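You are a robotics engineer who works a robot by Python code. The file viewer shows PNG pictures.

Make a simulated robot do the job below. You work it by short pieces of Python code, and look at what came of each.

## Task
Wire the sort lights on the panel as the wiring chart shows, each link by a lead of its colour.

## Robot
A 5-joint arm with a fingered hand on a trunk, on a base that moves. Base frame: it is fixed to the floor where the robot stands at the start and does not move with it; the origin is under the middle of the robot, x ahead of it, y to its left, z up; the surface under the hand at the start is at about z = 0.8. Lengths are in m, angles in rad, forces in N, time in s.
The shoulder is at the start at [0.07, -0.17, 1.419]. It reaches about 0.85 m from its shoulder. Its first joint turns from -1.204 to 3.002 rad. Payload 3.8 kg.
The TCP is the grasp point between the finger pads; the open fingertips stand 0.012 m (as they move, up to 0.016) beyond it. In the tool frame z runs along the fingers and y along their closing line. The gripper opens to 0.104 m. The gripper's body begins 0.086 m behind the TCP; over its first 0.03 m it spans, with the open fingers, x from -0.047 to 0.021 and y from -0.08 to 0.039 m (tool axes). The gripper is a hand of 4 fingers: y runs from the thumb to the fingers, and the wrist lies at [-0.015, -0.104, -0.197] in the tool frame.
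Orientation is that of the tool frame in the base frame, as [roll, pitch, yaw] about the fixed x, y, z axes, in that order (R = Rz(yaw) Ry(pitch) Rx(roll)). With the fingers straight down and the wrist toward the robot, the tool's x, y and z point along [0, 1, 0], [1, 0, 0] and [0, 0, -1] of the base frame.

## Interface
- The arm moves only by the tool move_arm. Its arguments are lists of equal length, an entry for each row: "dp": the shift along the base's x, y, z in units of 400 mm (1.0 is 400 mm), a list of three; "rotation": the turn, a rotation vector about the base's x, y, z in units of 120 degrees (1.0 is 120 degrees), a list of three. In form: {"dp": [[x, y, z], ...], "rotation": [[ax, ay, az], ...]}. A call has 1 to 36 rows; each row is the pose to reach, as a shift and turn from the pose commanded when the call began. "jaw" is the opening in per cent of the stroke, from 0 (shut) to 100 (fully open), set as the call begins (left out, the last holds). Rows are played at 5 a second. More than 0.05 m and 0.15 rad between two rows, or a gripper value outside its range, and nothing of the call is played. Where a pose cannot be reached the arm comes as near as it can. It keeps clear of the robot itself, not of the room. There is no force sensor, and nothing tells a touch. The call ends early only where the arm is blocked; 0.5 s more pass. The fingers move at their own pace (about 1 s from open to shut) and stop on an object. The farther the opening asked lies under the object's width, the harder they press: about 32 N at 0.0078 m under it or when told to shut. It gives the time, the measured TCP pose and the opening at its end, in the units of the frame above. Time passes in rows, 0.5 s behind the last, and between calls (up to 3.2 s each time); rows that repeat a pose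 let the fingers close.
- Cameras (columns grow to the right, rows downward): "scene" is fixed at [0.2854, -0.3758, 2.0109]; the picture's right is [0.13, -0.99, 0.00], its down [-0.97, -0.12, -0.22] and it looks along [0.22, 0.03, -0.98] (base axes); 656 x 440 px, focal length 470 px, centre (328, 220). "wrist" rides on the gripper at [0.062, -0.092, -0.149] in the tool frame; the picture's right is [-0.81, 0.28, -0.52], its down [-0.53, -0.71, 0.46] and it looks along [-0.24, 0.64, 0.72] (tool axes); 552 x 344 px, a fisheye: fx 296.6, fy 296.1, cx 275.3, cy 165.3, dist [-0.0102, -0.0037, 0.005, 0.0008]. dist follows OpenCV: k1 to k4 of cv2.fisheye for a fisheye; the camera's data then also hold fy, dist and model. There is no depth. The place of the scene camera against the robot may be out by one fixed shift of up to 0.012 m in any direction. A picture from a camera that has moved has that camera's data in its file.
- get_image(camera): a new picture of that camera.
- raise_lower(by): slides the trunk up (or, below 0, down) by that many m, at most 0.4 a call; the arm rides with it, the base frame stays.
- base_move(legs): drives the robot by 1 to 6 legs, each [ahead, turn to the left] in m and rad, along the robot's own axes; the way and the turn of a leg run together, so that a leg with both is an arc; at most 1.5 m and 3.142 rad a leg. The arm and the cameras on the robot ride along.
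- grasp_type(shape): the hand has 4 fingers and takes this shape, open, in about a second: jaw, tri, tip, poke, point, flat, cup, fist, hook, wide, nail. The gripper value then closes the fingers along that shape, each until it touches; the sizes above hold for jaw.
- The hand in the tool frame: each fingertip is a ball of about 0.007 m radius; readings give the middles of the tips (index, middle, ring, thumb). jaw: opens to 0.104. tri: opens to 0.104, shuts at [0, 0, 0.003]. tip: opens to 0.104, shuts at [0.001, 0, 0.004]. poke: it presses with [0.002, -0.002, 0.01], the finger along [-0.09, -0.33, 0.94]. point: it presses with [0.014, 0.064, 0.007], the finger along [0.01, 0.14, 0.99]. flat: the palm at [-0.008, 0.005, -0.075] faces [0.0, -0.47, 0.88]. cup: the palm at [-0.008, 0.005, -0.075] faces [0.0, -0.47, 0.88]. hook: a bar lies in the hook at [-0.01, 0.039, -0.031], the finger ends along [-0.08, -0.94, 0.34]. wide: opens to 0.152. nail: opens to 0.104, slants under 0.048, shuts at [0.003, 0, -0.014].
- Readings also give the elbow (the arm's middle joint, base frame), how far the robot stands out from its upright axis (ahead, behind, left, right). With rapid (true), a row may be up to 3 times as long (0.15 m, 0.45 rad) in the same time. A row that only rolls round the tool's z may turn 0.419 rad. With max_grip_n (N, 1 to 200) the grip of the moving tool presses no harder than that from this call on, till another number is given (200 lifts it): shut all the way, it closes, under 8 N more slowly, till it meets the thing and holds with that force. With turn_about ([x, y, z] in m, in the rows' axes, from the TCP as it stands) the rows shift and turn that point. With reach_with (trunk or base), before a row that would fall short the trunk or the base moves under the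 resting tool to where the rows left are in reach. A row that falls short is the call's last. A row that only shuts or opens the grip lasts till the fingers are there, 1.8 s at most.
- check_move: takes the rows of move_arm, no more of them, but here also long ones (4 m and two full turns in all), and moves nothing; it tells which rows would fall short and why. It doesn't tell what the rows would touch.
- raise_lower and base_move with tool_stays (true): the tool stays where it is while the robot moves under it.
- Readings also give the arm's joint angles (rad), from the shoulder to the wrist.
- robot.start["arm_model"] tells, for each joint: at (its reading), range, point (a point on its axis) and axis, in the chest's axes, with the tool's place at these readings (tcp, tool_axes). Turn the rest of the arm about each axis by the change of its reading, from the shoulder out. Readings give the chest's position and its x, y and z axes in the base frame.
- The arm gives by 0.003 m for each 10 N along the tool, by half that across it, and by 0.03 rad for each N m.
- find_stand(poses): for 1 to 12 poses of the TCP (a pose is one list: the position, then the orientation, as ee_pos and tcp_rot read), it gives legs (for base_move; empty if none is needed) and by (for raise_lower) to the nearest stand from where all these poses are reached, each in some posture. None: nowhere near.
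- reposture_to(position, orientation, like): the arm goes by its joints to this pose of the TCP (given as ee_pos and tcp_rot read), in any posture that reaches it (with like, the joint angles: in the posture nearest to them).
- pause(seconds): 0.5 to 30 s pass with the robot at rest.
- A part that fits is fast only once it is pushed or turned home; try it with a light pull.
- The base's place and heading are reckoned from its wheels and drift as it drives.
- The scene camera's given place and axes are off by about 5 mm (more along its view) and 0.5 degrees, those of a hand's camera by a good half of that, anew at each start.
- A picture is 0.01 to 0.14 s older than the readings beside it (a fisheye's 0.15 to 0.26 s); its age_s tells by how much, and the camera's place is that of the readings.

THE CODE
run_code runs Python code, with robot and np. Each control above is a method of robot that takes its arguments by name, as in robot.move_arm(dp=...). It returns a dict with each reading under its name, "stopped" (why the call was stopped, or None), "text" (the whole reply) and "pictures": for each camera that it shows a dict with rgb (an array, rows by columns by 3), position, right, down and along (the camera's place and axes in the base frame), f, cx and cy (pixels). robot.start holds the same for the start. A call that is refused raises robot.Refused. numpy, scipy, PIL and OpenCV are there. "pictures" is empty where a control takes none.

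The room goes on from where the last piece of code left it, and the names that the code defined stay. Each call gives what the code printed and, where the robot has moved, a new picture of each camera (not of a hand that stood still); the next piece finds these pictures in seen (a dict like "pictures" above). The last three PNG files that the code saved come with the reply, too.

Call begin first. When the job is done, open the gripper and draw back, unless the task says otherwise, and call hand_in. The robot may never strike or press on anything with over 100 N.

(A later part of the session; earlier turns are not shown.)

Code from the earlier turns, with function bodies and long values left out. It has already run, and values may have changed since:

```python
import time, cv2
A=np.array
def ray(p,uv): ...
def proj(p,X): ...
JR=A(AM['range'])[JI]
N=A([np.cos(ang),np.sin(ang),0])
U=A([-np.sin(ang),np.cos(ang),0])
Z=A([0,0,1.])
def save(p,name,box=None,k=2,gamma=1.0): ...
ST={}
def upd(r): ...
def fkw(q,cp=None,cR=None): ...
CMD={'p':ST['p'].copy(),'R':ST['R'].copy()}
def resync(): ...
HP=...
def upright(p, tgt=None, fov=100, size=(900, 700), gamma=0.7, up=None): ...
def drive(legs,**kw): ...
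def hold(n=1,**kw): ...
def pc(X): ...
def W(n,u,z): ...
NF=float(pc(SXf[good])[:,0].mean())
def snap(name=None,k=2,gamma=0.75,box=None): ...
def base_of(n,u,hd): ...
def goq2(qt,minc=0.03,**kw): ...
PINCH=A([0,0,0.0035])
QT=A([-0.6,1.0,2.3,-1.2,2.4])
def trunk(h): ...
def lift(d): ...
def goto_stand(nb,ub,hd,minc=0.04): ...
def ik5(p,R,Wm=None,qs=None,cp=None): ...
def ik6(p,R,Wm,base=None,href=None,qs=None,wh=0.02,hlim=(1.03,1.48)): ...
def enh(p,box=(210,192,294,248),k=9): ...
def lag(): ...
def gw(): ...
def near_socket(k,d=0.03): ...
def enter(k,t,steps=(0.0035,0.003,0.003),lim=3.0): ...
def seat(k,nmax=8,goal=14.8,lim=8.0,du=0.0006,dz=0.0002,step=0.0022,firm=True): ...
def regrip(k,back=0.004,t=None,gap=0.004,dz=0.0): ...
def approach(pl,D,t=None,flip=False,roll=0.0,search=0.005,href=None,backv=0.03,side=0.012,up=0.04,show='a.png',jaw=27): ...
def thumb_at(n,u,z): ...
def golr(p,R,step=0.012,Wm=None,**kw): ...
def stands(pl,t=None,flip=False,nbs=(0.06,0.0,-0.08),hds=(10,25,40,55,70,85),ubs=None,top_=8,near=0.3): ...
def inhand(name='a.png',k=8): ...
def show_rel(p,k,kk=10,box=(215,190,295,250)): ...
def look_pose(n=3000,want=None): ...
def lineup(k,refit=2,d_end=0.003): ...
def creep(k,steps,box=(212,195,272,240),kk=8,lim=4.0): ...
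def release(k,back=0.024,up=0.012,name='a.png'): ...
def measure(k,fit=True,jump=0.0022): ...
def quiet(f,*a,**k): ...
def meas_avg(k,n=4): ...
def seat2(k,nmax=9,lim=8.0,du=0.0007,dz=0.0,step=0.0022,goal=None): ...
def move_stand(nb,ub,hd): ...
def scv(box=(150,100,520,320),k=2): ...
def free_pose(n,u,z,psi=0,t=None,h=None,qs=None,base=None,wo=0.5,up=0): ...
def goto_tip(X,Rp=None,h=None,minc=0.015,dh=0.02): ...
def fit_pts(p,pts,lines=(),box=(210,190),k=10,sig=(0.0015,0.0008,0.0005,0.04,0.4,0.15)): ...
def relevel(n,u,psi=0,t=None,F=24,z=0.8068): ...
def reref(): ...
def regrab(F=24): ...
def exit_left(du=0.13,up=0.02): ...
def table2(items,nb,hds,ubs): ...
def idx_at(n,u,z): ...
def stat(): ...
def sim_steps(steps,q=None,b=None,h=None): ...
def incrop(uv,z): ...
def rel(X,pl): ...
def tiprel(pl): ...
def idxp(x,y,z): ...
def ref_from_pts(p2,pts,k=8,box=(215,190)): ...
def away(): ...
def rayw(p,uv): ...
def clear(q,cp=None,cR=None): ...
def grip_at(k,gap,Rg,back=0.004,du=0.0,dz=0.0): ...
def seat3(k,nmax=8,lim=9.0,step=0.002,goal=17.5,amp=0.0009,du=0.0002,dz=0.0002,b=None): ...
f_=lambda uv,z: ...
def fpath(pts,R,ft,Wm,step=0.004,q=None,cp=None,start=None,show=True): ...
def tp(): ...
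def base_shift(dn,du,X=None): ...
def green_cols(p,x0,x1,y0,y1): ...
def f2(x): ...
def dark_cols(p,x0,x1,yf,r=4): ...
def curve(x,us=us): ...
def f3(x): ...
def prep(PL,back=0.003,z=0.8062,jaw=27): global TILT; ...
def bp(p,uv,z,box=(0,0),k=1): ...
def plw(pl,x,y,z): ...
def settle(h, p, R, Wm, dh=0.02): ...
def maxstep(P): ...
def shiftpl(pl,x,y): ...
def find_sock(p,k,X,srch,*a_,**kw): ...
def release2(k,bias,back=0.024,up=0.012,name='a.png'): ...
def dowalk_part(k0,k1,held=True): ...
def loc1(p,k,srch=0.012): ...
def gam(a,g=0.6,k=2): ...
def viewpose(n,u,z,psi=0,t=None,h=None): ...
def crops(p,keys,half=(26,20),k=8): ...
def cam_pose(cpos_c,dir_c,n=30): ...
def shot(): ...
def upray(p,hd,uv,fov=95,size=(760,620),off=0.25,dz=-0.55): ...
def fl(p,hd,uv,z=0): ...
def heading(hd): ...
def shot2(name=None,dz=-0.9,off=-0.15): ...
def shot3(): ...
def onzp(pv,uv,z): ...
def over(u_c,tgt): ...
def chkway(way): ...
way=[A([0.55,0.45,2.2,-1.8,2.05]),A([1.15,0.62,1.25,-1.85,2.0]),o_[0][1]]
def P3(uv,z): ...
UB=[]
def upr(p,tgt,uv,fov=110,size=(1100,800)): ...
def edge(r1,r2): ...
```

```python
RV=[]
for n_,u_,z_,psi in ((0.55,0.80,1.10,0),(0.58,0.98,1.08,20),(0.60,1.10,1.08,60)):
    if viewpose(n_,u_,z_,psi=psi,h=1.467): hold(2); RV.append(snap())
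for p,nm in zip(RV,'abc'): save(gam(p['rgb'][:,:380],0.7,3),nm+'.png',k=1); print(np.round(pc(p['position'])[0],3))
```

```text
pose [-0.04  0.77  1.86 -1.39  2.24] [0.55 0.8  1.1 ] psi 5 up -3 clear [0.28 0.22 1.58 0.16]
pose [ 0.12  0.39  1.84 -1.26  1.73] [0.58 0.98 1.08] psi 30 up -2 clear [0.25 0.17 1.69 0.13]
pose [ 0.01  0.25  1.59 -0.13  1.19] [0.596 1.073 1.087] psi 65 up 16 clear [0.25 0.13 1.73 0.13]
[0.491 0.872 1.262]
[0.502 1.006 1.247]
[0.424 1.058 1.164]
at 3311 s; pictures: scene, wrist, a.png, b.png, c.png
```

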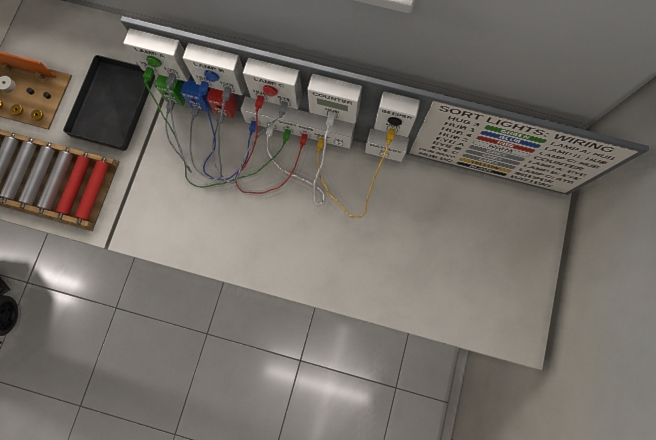

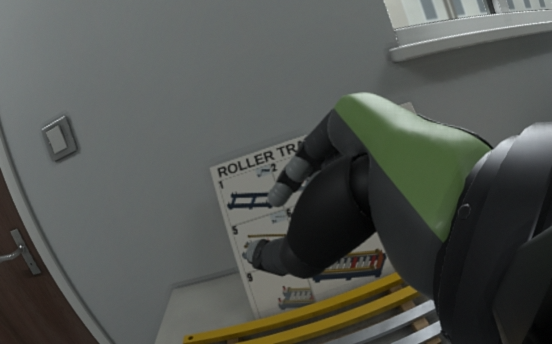

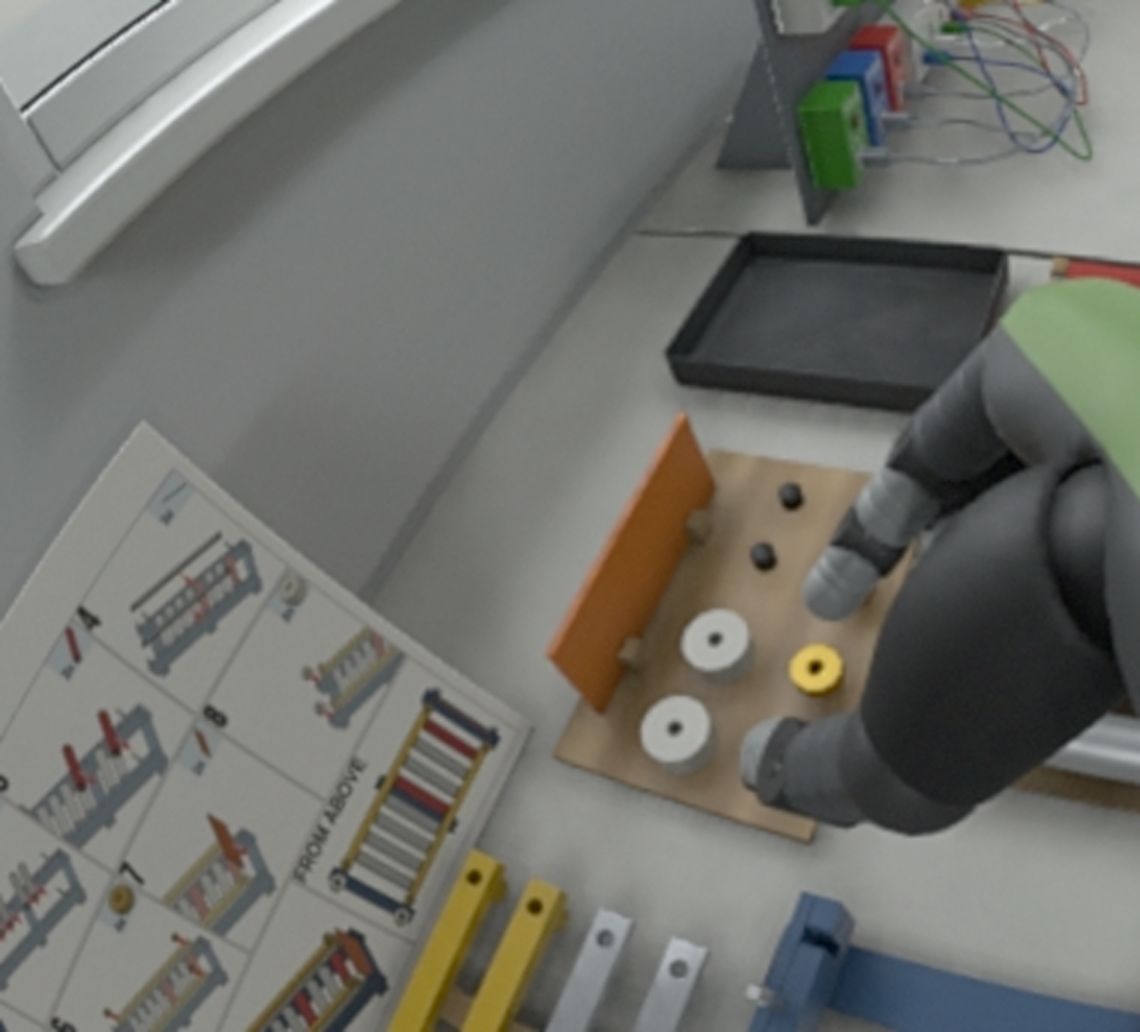

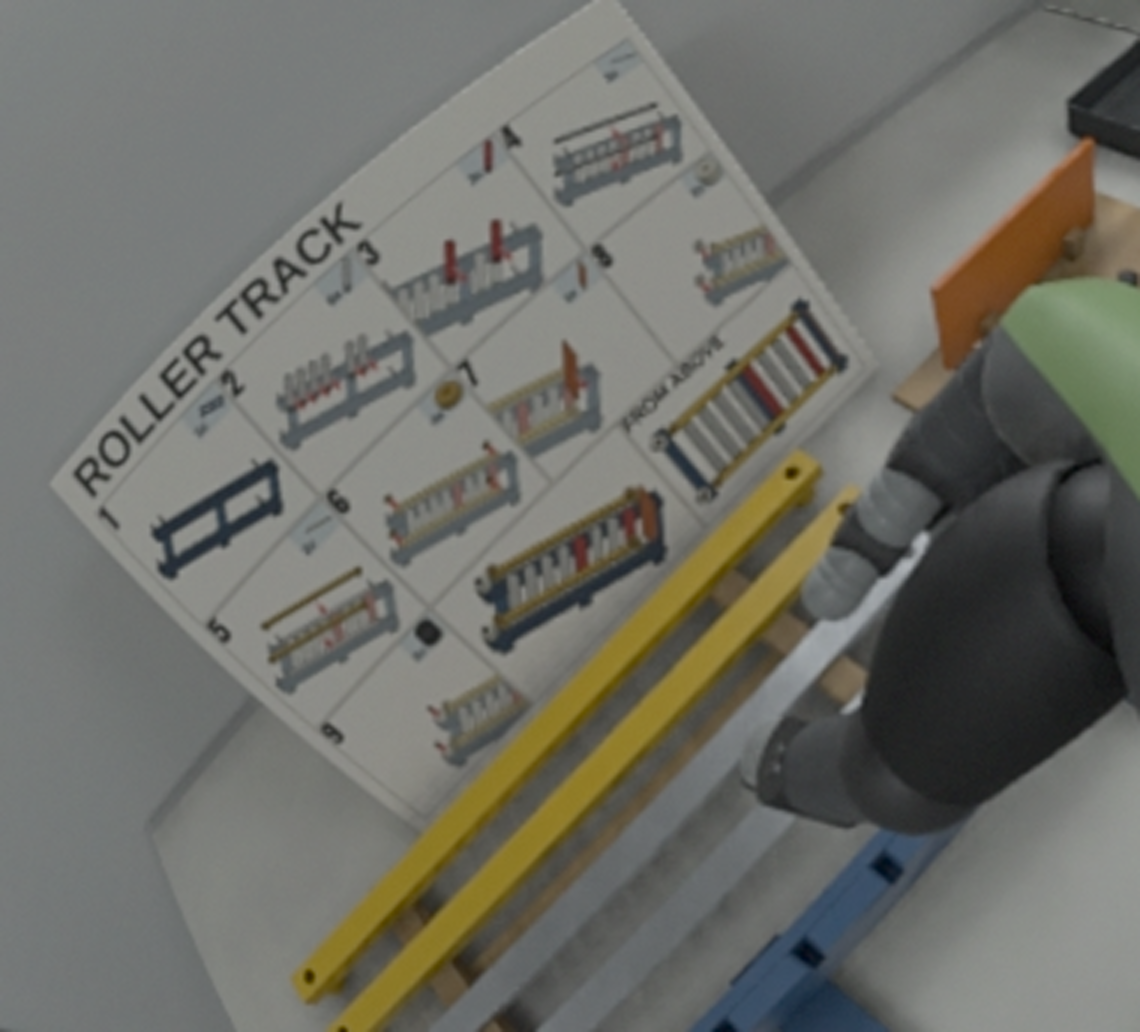

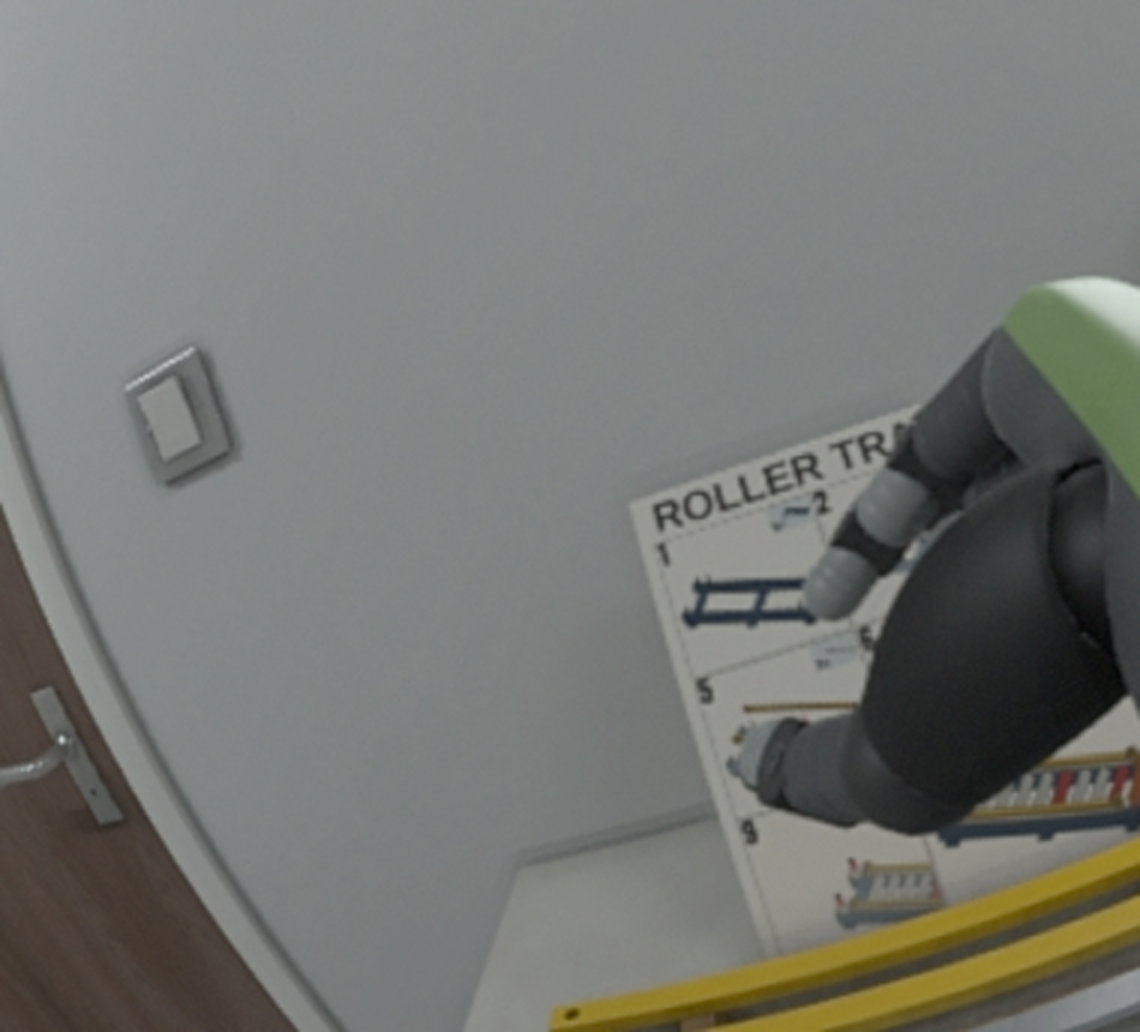

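```python
def tri2(obs,k=3):
    M=np.zeros((3,3)); b=np.zeros(3)
    for p,uv in obs:
        d=np.ravel(ray(p,(A(uv,float)+0.5)/k-0.5)); d/=np.linalg.norm(d); P=np.eye(3)-np.outer(d,d); M+=P; b+=P@p['position']
    X=np.linalg.solve(M,b); return np.round(pc(X)[0],4),[np.round(proj(p,X)[0]-((A(uv,float)+0.5)/k-0.5),1).tolist() for p,uv in obs]
print('Y1 right',tri2([(RV[0],(474,876)),(RV[1],(792,472))])); print('Y1 left',tri2([(RV[1],(308,975)),(RV[2],(572,1013))])); print('Y2 right',tri2([(RV[0],(535,905)),(RV[1],(843,510))]))
viewpose(0.56,0.98,1.08,psi=30,h=1.467); viewpose(0.47,0.95,1.03,psi=10,h=1.467); hold(2); RV.append(snap()); save(gam(RV[-1]['rgb'][:,:380],0.7,3),'a.png',k=1); print(np.round(pc(RV[-1]['position'])[0],3))
```

```text
Y1 right (array([0.7935, 0.8603, 0.8248]), [[0.4, 0.2], [-0.3, -0.3]])
Y1 left (array([0.79  , 1.2928, 0.8287]), [[-0.1, 0.0], [0.1, 0.0]])
Y2 right (array([0.7534, 0.8598, 0.8176]), [[0.2, 0.1], [-0.2, -0.2]])
pose [ 0.    0.43  1.91 -1.11  1.64] [0.56 0.98 1.08] psi 38 up -1 clear [0.26 0.18 1.67 0.14]
pose [-0.19  0.46  2.05 -1.33  1.98] [0.47 0.95 1.03] psi 23 up -7 clear [0.19 0.28 1.65 0.07]
[0.417 0.977 1.209]
at 3315 s; pictures: scene, wrist, a.png
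```

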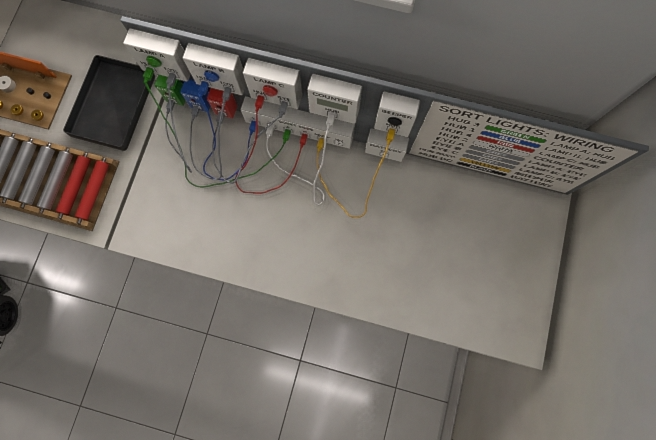

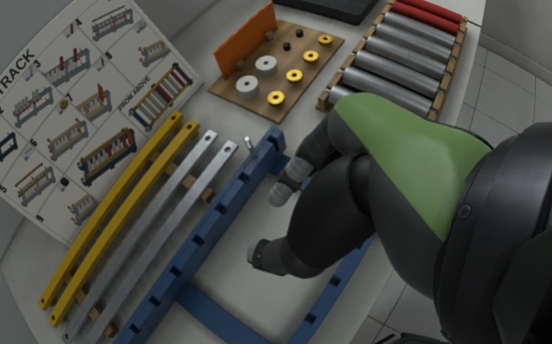

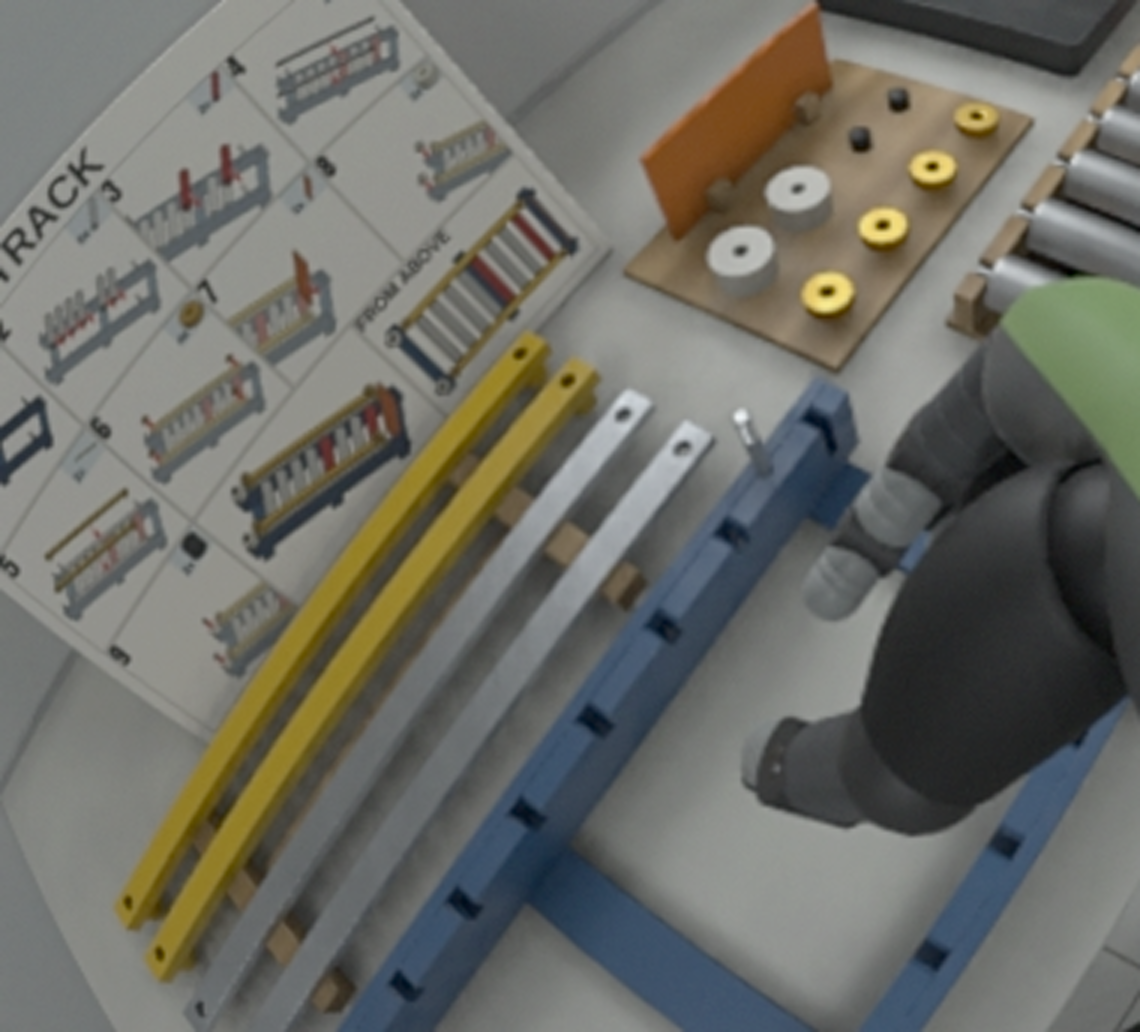

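```python
for nm,a_,b_ in (('Y1',(474,876),(520,353)),('Y2',(535,905),(568,380)),('G1',(605,938),(624,414)),('G2',(679,968),(682,448)),('pin top',(752,992),(741,415)),('orange top',(552,655),(644,158)),('orange top2',(683,413),(812,6)),('chart corner',(531,727),(609,251))):
    print(nm,tri2([(RV[0],a_),(RV[3],b_)]))
print('Y2 left',tri2([(RV[1],(343,1029)),(RV[3],(159,953))]),'Y1 left',tri2([(RV[1],(308,975)),(RV[3],(128,903)),(RV[2],(572,1013))]))
print('chart top left',tri2([(RV[1],(50,484)),(RV[2],(630,502))]),'top right',tri2([(RV[0],(143,421)),(RV[1],(604,-5))]))
r=upd(robot.grasp_type(shape='tri')); resync(); print(r['fingertips'])
for j in (30,17): hold(6,jaw=j); print(j,ST['r']['grip_width'],ST['r']['fingertips'])
table2([(0.753,0.875,90)],0.05,(0,15,30),(0.95,1.1,1.25,1.4))
```

```text
Y1 (array([0.7975, 0.8604, 0.8207]), [[-0.2, 0.0], [0.2, -0.0]])
Y2 (array([0.752 , 0.8602, 0.8214]), [[-0.2, 0.1], [0.2, -0.0]])
G1 (array([0.7053, 0.8608, 0.8203]), [[-0.1, 0.0], [0.1, -0.0]])
G2 (array([0.6607, 0.8609, 0.8205]), [[-0.4, 0.1], [0.4, -0.0]])
pin top (array([0.5951, 0.8615, 0.9056]), [[-0.1, 0.0], [0.1, -0.0]])
orange top (array([0.778 , 0.733 , 0.8773]), [[-0.6, 0.1], [0.6, -0.0]])
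orange top2 (array([0.7885, 0.5422, 0.8678]), [[-1.0, 0.3], [1.0, -0.1]])
chart corner (array([0.8324, 0.7536, 0.7875]), [[-0.4, 0.1], [0.4, -0.0]])
Y2 left (array([0.7469, 1.2925, 0.828 ]), [[-0.4, 0.7], [0.3, -0.7]]) Y1 left (array([0.789 , 1.2926, 0.8295]), [[-0.1, 0.3], [0.0, -0.5], [-0.1, 0.1]])
chart top left (array([0.9561, 1.1739, 1.0671]), [[-0.0, 0.0], [0.0, 0.0]]) top right (array([0.9876, 0.7508, 1.0564]), [[0.2, 0.2], [-0.2, -0.2]])
[[0.0089, 0.0575, 0.0039], [-0.0094, 0.053, 0.004], [-0.0249, -0.0069, -0.0552], [0.0, -0.0576, 0.0012]]
30 0.0277 [[0.0087, 0.0234, 0.004], [-0.0094, 0.022, 0.004], [-0.0249, -0.0069, -0.0552], [0.0001, -0.0229, 0.0033]]
17 0.0173 [[0.0084, 0.0146, 0.0024], [-0.0095, 0.0158, 0.0045], [-0.0249, -0.0069, -0.0552], [0.0, -0.0173, 0.0036]]
0 0.95 -
0 1.1 h 1.36 q [0.88, 0.11, 0.08, -0.19, 0.46] e [0, 28, -26] c [0.0, 1.65]
0 1.25 h 1.31 q [0.97, 0.29, 0.08, -0.33, 0.38] e [4, 37, -31] c [0.0, 1.67]
0 1.4 -
15 0.95 h 1.41 q [0.57, 0.15, 0.4, -0.08, 0.73] e [-6, 18, -23] c [0.0, 1.61]
15 1.1 h 1.39 q [0.41, 0.35, 0.61, -0.04, 0.88] e [-13, 20, -31] c [0.0, 1.65]
15 1.25 -
15 1.4 -
30 0.95 h 1.37 q [0.16, 0.43, 0.9, -0.04, 1.19] e [-14, 8, -21] c [0.0, 1.56]
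30 1.1 h 1.08 q [-0.63, 1.67, 1.26, 0.48, 2.54] e [0, 0, 0] c [0.0, 1.52]
30 1.25 h 1.03 q [-0.63, 1.65, 0.73, 0.95, 2.51] e [-1, 2, -3] c [0.0, 1.55]
30 1.4 h 1.03 q [-0.63, 1.57, 0.46, 0.8, 2.4] e [-9, 15, -21] c [0.0, 1.62]
at 3320 s; pictures: scene, wrist
```

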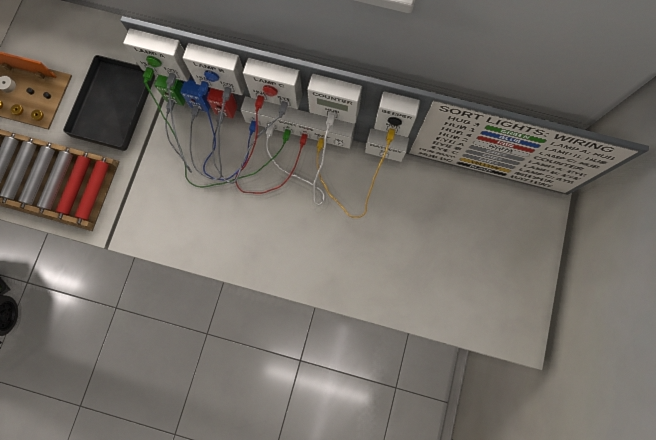

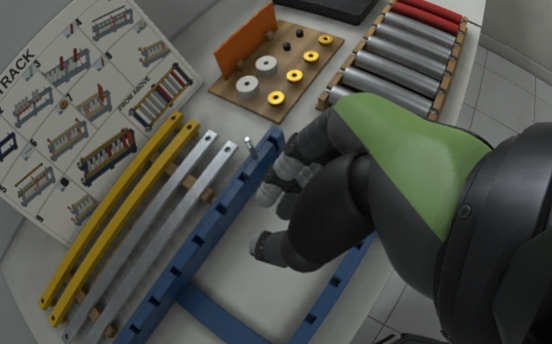

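```python
def Rrail(d,t,y0):
    d=d/np.linalg.norm(d); y=y0-d*(y0@d); y/=np.linalg.norm(y); w=np.cross(d,y)   # w: 'down' side of the rail
    z=d*np.sin(t)+w*np.cos(t); x=np.cross(y,z); return np.stack([x,y,z],1)
tR=np.radians(45); R_=Rrail(U,tR,N); print(np.round(np.stack([N,U,Z])@R_,2))
def arcpose(phi,Lp=0.43,piv=(0.750,1.305,0.81)):
    d=U*np.cos(phi)-Z*np.sin(phi); R=Rrail(d,tR,N); return W(*piv)+0.012*Z*np.cos(phi)-d*Lp-R@PINCH,R,d
def solveg(p,R,Wm,base=None,seeds=None,href=1.3,wh=0.003):
    best=None
    for qs in seeds or [A([-0.6,1.5,1.3,0.5,2.3]),A([0.3,0.9,1.3,-1.0,2.0]),A([1.0,0.8,0.9,-1.2,1.5]),A([0,1.8,1.2,0,2.0])]:
        h,q,B,ep,er=ik6(p,R,Wm,base=base,href=href,qs=qs,wh=wh)
        if ep>0.002: continue
        c=np.linalg.norm(er)+2*abs(h-href)+0.1/max(0.01,min((q-JR[:,0]).min(),(JR[:,1]-q).min(),q[2]-0.1))
        if best is None or c<best[0]: best=(c,h,q,er)
    return best
for hd_ in (35,50,65):
    for ub in (0.85,1.0,1.15):
        b=base_of(0.04,ub,np.radians(hd_)); out=[]
        for ph in (0,45,90):
            p_,R_,d=arcpose(np.radians(ph)); s_=solveg(p_,R_,np.stack([0.4*N,U,Z]),base=b)
            out.append('-' if s_ is None else f"h {s_[1]:.2f} {np.round(s_[2],2).tolist()} e {np.round(s_[3]).astype(int).tolist()}")
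        print(hd_,ub,' | '.join(out))
```

```text
[[ 0.    1.   -0.  ]
 [ 0.71 -0.    0.71]
 [ 0.71  0.   -0.71]]
35 0.85 h 1.03 [-0.03, 0.91, 1.65, 0.01, 2.35] e [41, -12, -10] | h 1.36 [0.8, 0.24, 1.49, -1.67, 0.52] e [8, 1, 1] | h 1.38 [1.53, -0.13, 0.15, -0.81, 0.81] e [79, 4, 7]
35 1.0 h 1.11 [-0.6, 1.63, 1.44, 0.25, 2.58] e [0, 0, 0] | h 1.48 [0.48, 0.46, 1.54, -1.52, 0.47] e [-8, -1, -1] | h 1.48 [1.05, 0.03, 0.97, -1.41, 0.57] e [62, 9, 4]
35 1.15 h 1.12 [-0.61, 1.51, 0.95, 0.74, 2.46] e [0, 0, 0] | h 1.48 [-0.96, 1.97, 1.53, -0.16, 2.58] e [14, -1, 2] | h 1.48 [0.85, 0.22, 1.42, -1.69, 0.43] e [50, 5, 4]
50 0.85 h 1.18 [-0.59, 1.39, 1.52, -0.05, 2.49] e [0, 0, 0] | h 1.48 [0.49, 0.53, 1.48, -1.55, 0.71] e [-4, 0, 0] | h 1.48 [1.27, 0.15, 0.46, -1.08, 0.74] e [67, 10, 5]
50 1.0 h 1.26 [-0.56, 1.16, 1.01, 0.45, 2.26] e [0, 0, 0] | h 1.48 [0.25, 0.76, 1.61, -1.65, 0.65] e [-23, -2, -2] | h 1.48 [0.93, 0.32, 1.2, -1.6, 0.62] e [53, 7, 3]
50 1.15 h 1.20 [-0.57, 1.21, 0.45, 1.02, 2.31] e [0, 0, 0] | h 1.48 [-0.06, 1.01, 1.61, -1.63, 0.68] e [-44, -3, -4] | h 1.48 [0.73, 0.54, 1.53, -1.85, 0.49] e [37, 3, 3]
65 0.85 h 1.36 [-0.37, 0.89, 0.8, 0.36, 2.1] e [0, 0, 0] | h 1.48 [0.3, 0.8, 1.48, -1.72, 0.81] e [-22, -2, -2] | h 1.48 [1.09, 0.44, 0.82, -1.36, 0.78] e [58, 7, 4]
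65 1.0 h 1.33 [-0.39, 0.93, 0.29, 0.89, 2.14] e [0, 0, 0] | h 1.48 [-0.03, 1.0, 1.54, -1.81, 0.78] e [-46, -3, -4] | h 1.48 [0.81, 0.63, 1.3, -1.76, 0.66] e [40, 4, 2]
65 1.15 h 1.25 [-0.65, 1.07, 0.08, 1.05, 2.22] e [-15, 2, -1] | h 1.48 [-0.47, 1.12, 0.08, 1.42, 2.38] e [55, 9, 10] | h 1.48 [0.5, 0.87, 1.59, -1.96, 0.54] e [18, 0, 3]
at 3320 s; pictures: none, as the robot has not moved
```

```python
viewpose(0.50,0.92,1.09,psi=5,h=1.467); print(goq2(QT,0.04)); print(goto_stand(0.03,0.95,50)); stat()
p_,R_,d=arcpose(0.0); s_=solveg(p_,R_,np.stack([0.6*N,U,Z]),href=1.25); print(s_[1],np.round(s_[2],2),np.round(s_[3],1))
_,h,q,er=s_; cp=ST['cp'].copy(); cp[2]=h; qA=ik5(p_+0.06*Z-0.02*U,R_,qs=q,cp=cp); a_,B_,pts_=fkw(qA,cp); print(np.round(qA,2),np.round(pc(a_)[0],3),np.round(pc(pts_[2:4]),2))
print(chkway([qA]))
```

```text
pose [-0.08  0.55  2.1  -1.53  2.07] [0.5  0.92 1.09] psi 15 up -6 clear [0.26 0.26 1.63 0.14]
True
True
tool [0.555 1.015 1.084] base [0.032 0.958 1.468] 50.3 gw 0.0169
1.2438374224130018 [-0.57  1.21  1.14  0.32  2.31] [-0. -0. -0.]
[-0.64  1.37  0.97  0.71  2.47] [0.75  0.853 0.884] [[0.45 0.68 1.17]
 [0.69 0.68 1.01]]
[0.75 0.85 1.11] 0.811 0.0
(np.float64(0.8105326432500909), np.float64(0.0))
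at 3333 s; pictures: scene, wrist
```

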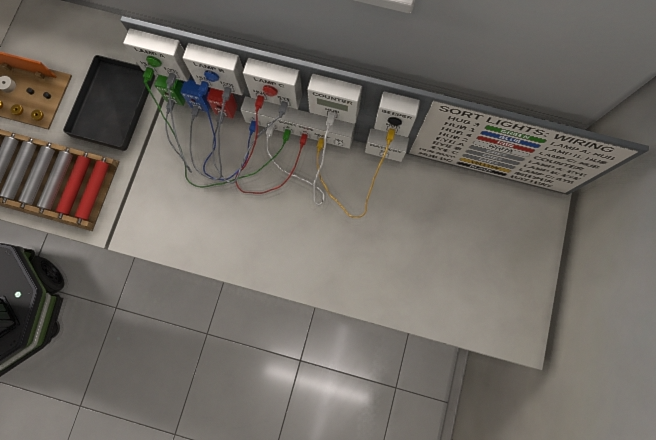

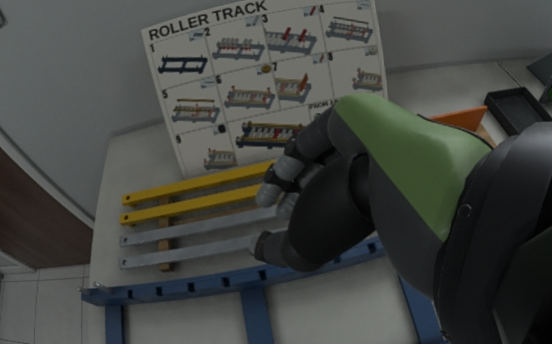

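```python
print(np.round(HP,3))
clear_old=clear
def boxd(c,lo,hi): return np.linalg.norm(np.maximum(np.maximum(A(lo)-c,c-A(hi)),0),axis=1)
BOXL=[((0.39,0.31,0),(0.61,0.77,0.865)),((0.62,0.30,0),(0.92,0.50,0.835)),((0.63,0.52,0),(0.82,0.77,0.835)),((0.77,0.53,0),(0.80,0.745,0.89)),((0.38,0.80,0),(0.62,1.39,0.865)),((0.585,0.85,0),(0.605,0.875,0.915)),((0.585,1.28,0),(0.605,1.305,0.915)),((0.40,0.85,0),(0.43,0.875,0.915)),((0.40,1.28,0),(0.43,1.305,0.915))]
def slope_d(c,a,b,u0,u1):
    a=A(a);b=A(b); e=b-a; s=np.clip(((c[:,[0,2]]-a)@e)/(e@e),0,1); d=c[:,[0,2]]-(a+s[:,None]*e); du=np.maximum(np.maximum(u0-c[:,1],c[:,1]-u1),0); return np.hypot(np.linalg.norm(d,axis=1),du)
def brace_d(c,u0):
    inside=(c[:,0]>0.83)&(c[:,0]<0.985)&(c[:,2]<0.81+(0.985-c[:,0])*1.85); du=np.maximum(np.abs(c[:,1]-u0)-0.008,0)
    return np.where(inside,du,slope_d(c,(0.985,0.81),(0.83,1.10),u0-0.008,u0+0.008))
def clear(q,cp=None,cR=None):
    p,R,pts=fkw(q,cp,cR); X=np.vstack([p+HP@R.T,pts[3],(pts[3]+pts[2])/2,pts[2]]); rad=np.r_[np.zeros(len(HP)),0.05,0.05,0.06]; c=pc(X)
    dt=boxd(c,(0.36,-0.83,0),(1.05,1.40,0.805))-rad
    dp_=np.min([boxd(c,(NF,-0.83,0),(0.832,0.25,1.135)),boxd(c,(0.965,-0.345,1.12),(1.1,0.77,1.2)),1.03-c[:,0]]+[brace_d(c,u_) for u_ in (0.145,-0.298,-0.745)],axis=0)-rad
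    dw=c[:,1]+0.86-rad
    dl=np.min([boxd(c,*b) for b in BOXL]+[slope_d(c,(0.825,0.80),(0.97,1.075),0.74,1.19)],axis=0)-rad
    return dt.min(),dp_.min(),dw.min(),dl.min()
print(chkway([qA]),clear(qA,cp),clear(q,cp))
```

```text
[[ 0.     0.06   0.01 ]
 [ 0.    -0.06   0.01 ]
 [ 0.     0.     0.01 ]
 [ 0.024  0.04  -0.1  ]
 [-0.047  0.04  -0.1  ]
 [-0.047 -0.08  -0.1  ]
 [ 0.024 -0.08  -0.1  ]
 [ 0.085 -0.092 -0.149]
 [ 0.062 -0.11  -0.17 ]]
[0.75 0.85 1.11] 0.811 0.148
(np.float64(0.8105326432500909), np.float64(0.14755179799277415)) (np.float64(0.06670965742075063), np.float64(0.21946735674990914), np.float64(1.4777465862629153), np.float64(0.024071820885115773)) (np.float64(0.01240348183294282), np.float64(0.21999919908739984), np.float64(1.470631593881676), np.float64(0.021384971423615194))
at 3333 s; pictures: none, as the robot has not moved
```

```python
print(goq2(qA,0.06,jaw=30)); trunk(h+0.10); hold(2); pa=snap(); trunk(h+0.03); hold(2); pb=snap(); stat()
save(enh(pa,box=(150,120,400,340),k=4),'a.png',k=1); save(enh(pb,box=(150,120,400,340),k=4),'b.png',k=1)
```

```text
True
tool [0.75  0.853 0.912] base [0.03  0.957 1.274] 50.3 gw 0.0305
at 3342 s; pictures: scene, wrist, a.png, b.png
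```

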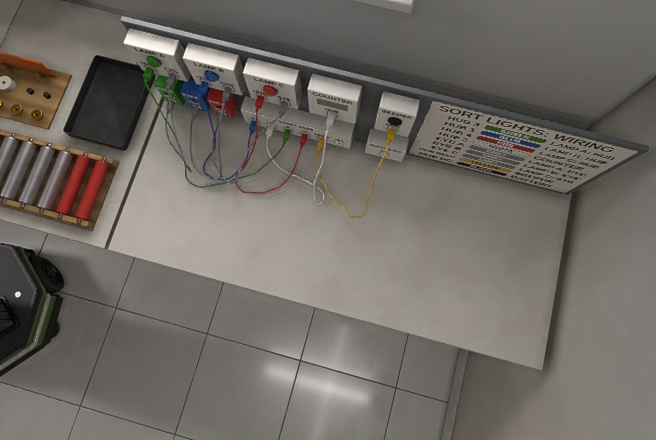

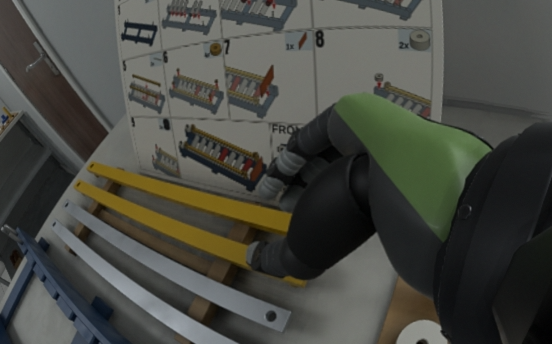

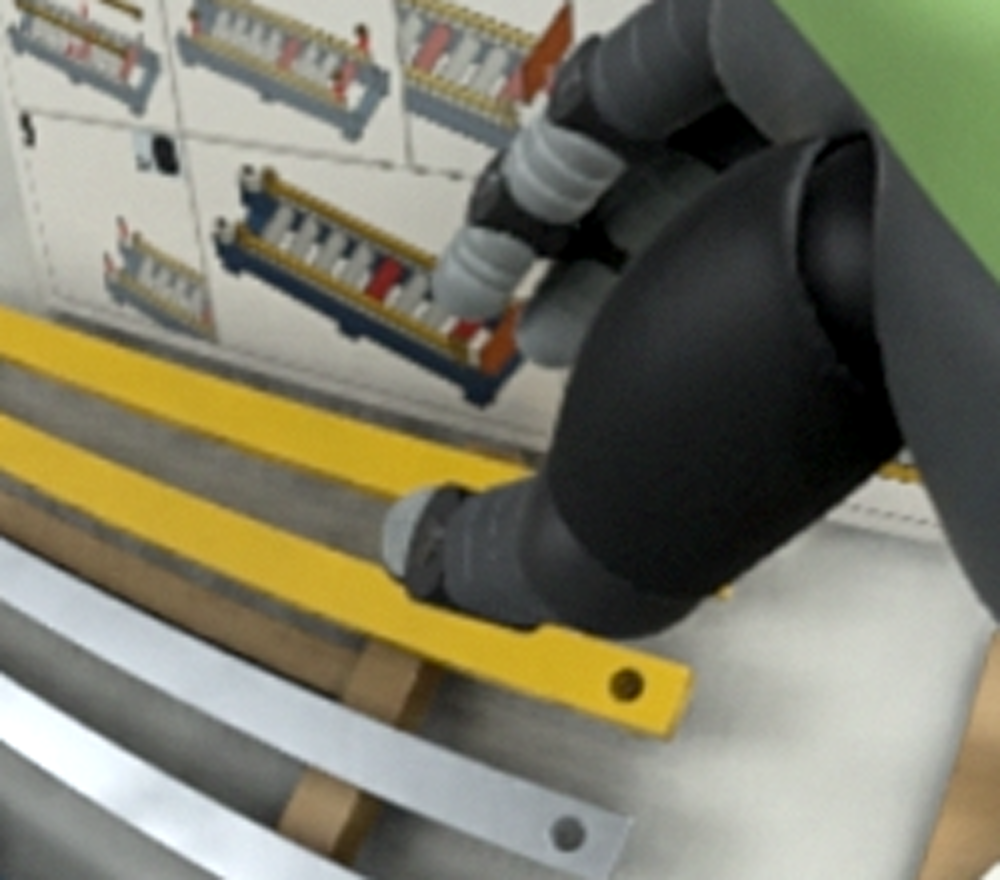

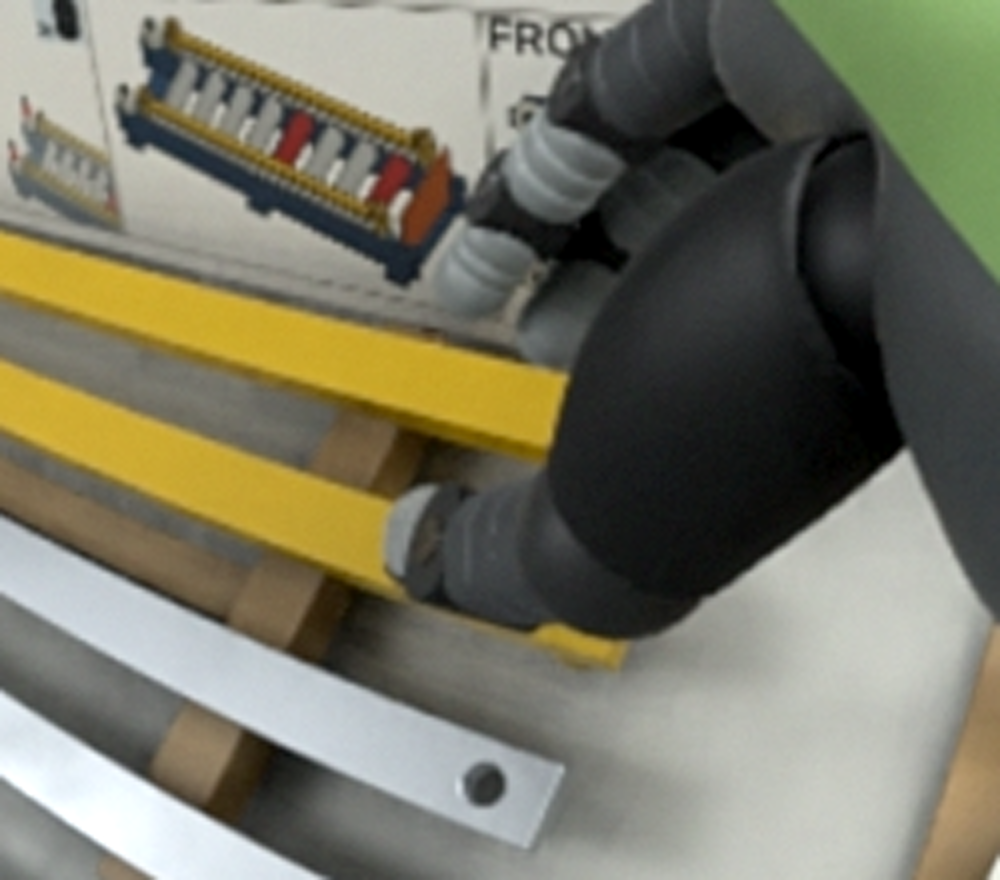

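```python
cv_=lambda uv,box=(150,120),k=4:((A(uv,float)+0.5)/k-0.5+A(box))
def tri3(obs): return tri2([(p,(uv+0.5)*3-0.5) for p,uv in obs])
print('G1 hole',tri3([(pa,cv_((568,833))),(pb,cv_((483,784)))]))
print('G1 corner',tri3([(pa,cv_((631,815))),(pb,cv_((563,765)))]))
print('block corner',tri3([(pa,cv_((344,693))),(pb,cv_((229,619)))]))
for zt in (0.821,0.825):
    print(zt,'Y2 hole',np.round(bp(pa,(627,685),zt,(150,120),4),4),'corners',np.round(bp(pa,(692,666),zt,(150,120),4),4),np.round(bp(pa,(668,728),zt,(150,120),4),4),'edges',np.round(bp(pb,(0,360),zt,(150,120),4),4),np.round(bp(pb,(0,430),zt,(150,120),4),4),'Y1 edge',np.round(bp(pb,(548,450),zt,(150,120),4),4))
save(enh(pa,box=(270,265,335,315),k=14),'a.png',k=1); save(enh(RV[3],box=(160,105,215,150),k=16),'b.png',k=1)
```

```text
G1 hole (array([0.7006, 0.8643, 0.8209]), [[-0.3, 0.4], [0.3, -0.5]])
G1 corner (array([0.7121, 0.8531, 0.8095]), [[-0.4, 0.5], [0.5, -0.6]])
block corner (array([0.7151, 0.9514, 0.8109]), [[-0.4, 0.7], [0.5, -0.8]])
0.821 Y2 hole [0.7465 0.8653 0.821 ] corners [0.7572 0.8498 0.821 ] [0.7382 0.8496 0.821 ] edges [0.7566 1.0761 0.821 ] [0.7349 1.057  0.821 ] Y1 edge [0.7808 0.8837 0.821 ]
0.825 Y2 hole [0.7457 0.8641 0.825 ] corners [0.7562 0.8487 0.825 ] [0.7375 0.8486 0.825 ] edges [0.7554 1.071  0.825 ] [0.734  1.0522 0.825 ] Y1 edge [0.7792 0.8818 0.825 ]
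at 3342 s; pictures: a.png, b.png
```

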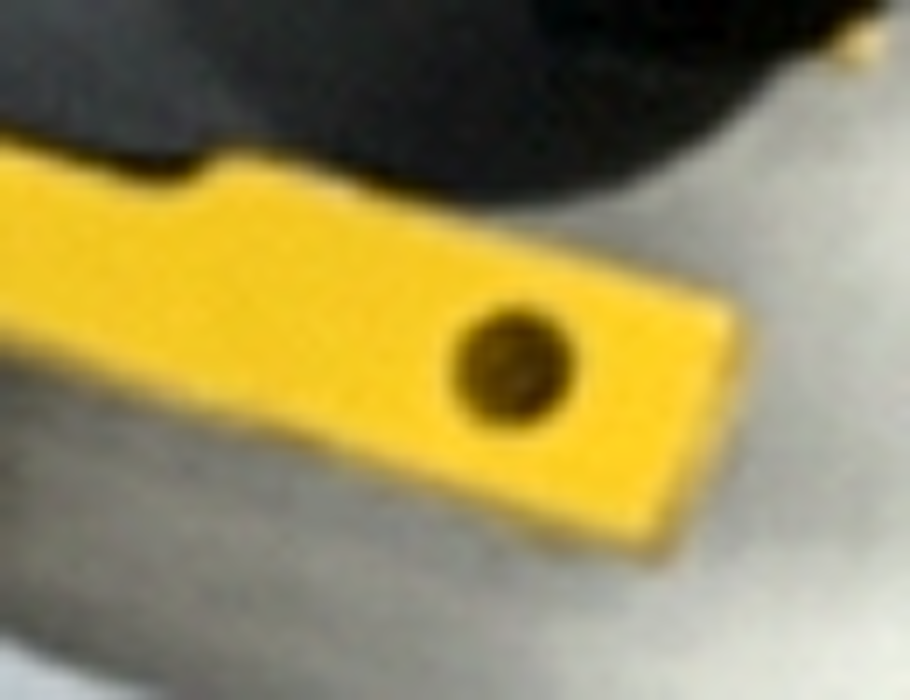

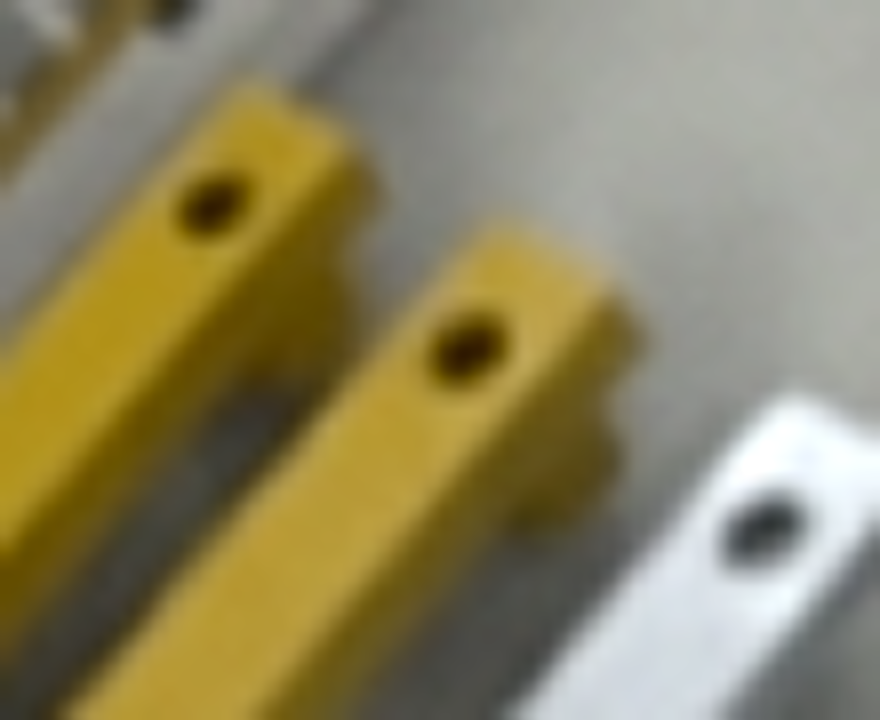

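```python
r=upd(robot.grasp_type(shape='tip')); resync(); hold(6,jaw=26); print(gw())
Rr=Rrail(U,tR,N); Wr=np.stack([0.5*N,U,Z]); Xr=W(0.7465,0.890,0.8195); pg=Xr-Rr@PINCH
s_=solveg(pg,Rr,Wr,seeds=[ST['q']],href=1.245); print(s_[1],np.round(s_[2],2),np.round(s_[3],1))
trunk(s_[1]); print(golr(pg+0.03*Z,Rr,Wm=Wr)); hold(1); print(tp(),lag()); off=ST['p']-CMD['p']
print(golr(pg+0.014*Z-off*0.8,Rr,step=0.005,Wm=Wr)); hold(1); print(tp(),lag()); p=snap(); save(enh(p,box=(190,160,340,300),k=6),'a.png',k=1)
for nm,uv in (('x',(0,0)),): pass
```

```text
0.0279
1.2387937393022517 [-0.57  1.22  1.2   0.27  2.32] [ 0. -0. -0.]
True
[[0.7678 0.8928 0.8475]
 [0.7247 0.888  0.8511]] [ 0.9  0.3 -0.5]
True
[[0.7653 0.8931 0.8338]
 [0.7221 0.8898 0.8368]] [-1.1  1.6  1.2]
at 3349 s; pictures: scene, wrist, a.png
```

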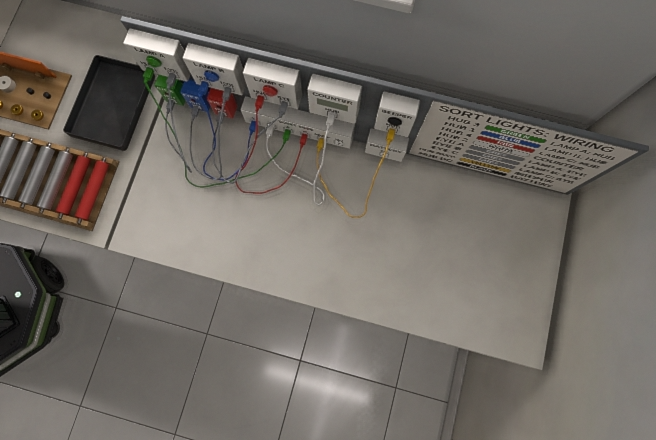

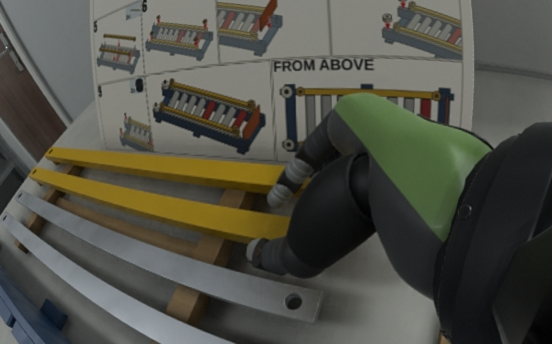

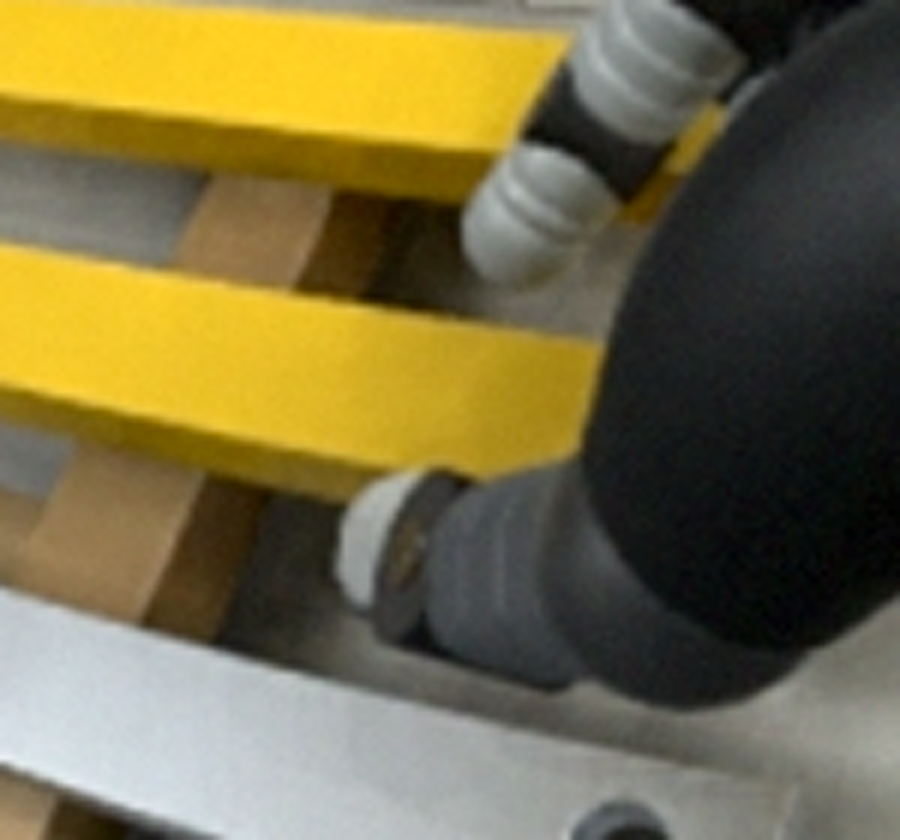

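```python
def prof(p,u_,z_,n0=0.70,n1=0.815):
    ns=np.arange(n0,n1,0.0005); out=0
    for du in np.linspace(-0.004,0.004,5):
        uv=proj(p,A([W(n_,u_+du,z_) for n_ in ns])).astype(np.float32); out=out+cv2.remap(p['rgb'].astype(np.float32),uv[None,:,0],uv[None,:,1],cv2.INTER_LINEAR)[0]
    g=np.gradient(out[:,0]/5); idx=[i for i in range(2,len(ns)-2) if abs(g[i])==np.abs(g[i-2:i+3]).max() and abs(g[i])>2.5]
    return [(round(float(ns[i]),4),round(float(g[i]),0)) for i in idx]
for zt in (0.820,0.826,0.832):
    print(zt); 
    for v in (pa,pb,p): print('  ',np.round(pc(v['position'])[0],3),prof(v,0.985,zt))
```

```text
0.82
   [0.685 0.766 1.139] [(0.7115, -16.0), (0.714, 7.0), (0.728, -3.0), (0.736, 9.0), (0.757, -9.0), (0.7815, 7.0), (0.8025, -10.0), (0.81, 6.0)]
   [0.684 0.765 1.066] [(0.7105, -20.0), (0.713, 7.0), (0.7265, -3.0), (0.736, 10.0), (0.7565, -10.0), (0.782, 8.0), (0.803, -12.0), (0.807, 6.0)]
   [0.66  0.817 0.99 ] [(0.712, -10.0), (0.724, -3.0), (0.739, 12.0), (0.76, -10.0), (0.7775, 4.0), (0.7855, 10.0), (0.807, -5.0), (0.812, 3.0)]
0.826
   [0.685 0.766 1.139] [(0.711, -17.0), (0.7135, 7.0), (0.7275, -3.0), (0.735, 9.0), (0.7555, -9.0), (0.78, 7.0), (0.8, -10.0), (0.8075, 6.0)]
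   [0.684 0.765 1.066] [(0.71, -20.0), (0.7125, 7.0), (0.7255, -3.0), (0.7345, 11.0), (0.755, -10.0), (0.7795, 9.0), (0.8, -12.0), (0.8045, 7.0), (0.812, 3.0)]
   [0.66  0.817 0.99 ] [(0.71, -11.0), (0.7125, 3.0), (0.736, 12.0), (0.7565, -12.0), (0.773, 4.0), (0.7815, 10.0), (0.8015, -5.0), (0.805, -5.0), (0.8065, 5.0)]
0.832
   [0.685 0.766 1.139] [(0.71, -17.0), (0.713, 6.0), (0.7265, -3.0), (0.734, 9.0), (0.754, -9.0), (0.778, 7.0), (0.798, -10.0), (0.805, 6.0)]
   [0.684 0.765 1.066] [(0.7095, -20.0), (0.7115, 8.0), (0.7245, -3.0), (0.7335, 11.0), (0.7535, -11.0), (0.777, 9.0), (0.7965, -12.0), (0.8015, 6.0), (0.8085, 3.0)]
   [0.66  0.817 0.99 ] [(0.708, -10.0), (0.7335, 13.0), (0.753, -11.0), (0.769, 3.0), (0.777, 10.0), (0.796, -5.0), (0.7995, -5.0), (0.801, 4.0)]
at 3349 s; pictures: none, as the robot has not moved
```

```python
Xr=W(0.7445,0.890,0.8248); pg=Xr-Rr@PINCH; off=ST['p']-CMD['p']
print(golr(pg-off*0.8,Rr,step=0.003,Wm=Wr)); hold(1); print(tp(),lag()); t0=snap()
hold(3,jaw=0,max_grip_n=8); print(gw(),tp()); hold(2,jaw=0,max_grip_n=12); t1=snap()
lift(0.004); hold(1); print(gw(),tp(),lag()); t2=snap()
lift(0.004); hold(1); print(gw(),tp(),lag()); t3=snap()
save(np.vstack([np.hstack([enh(t_,box=(130,160,330,310),k=3) for t_ in pr_]) for pr_ in ((t0,t1),(t2,t3))]),'a.png',k=1)
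```

```text
True
[[0.7637 0.8908 0.8242]
 [0.7223 0.8888 0.826 ]] [-0.5  1.1  1.1]
0.0148 [[0.7576 0.8892 0.8242]
 [0.7279 0.8864 0.8248]]
0.0158 [[0.7584 0.8907 0.8271]
 [0.7276 0.8872 0.827 ]] [-0.9  0.2 -1.3]
0.0034 [[0.7544 0.892  0.8348]
 [0.7361 0.891  0.8362]] [1.  2.2 2.2]
at 3357 s; pictures: scene, wrist, a.png
```

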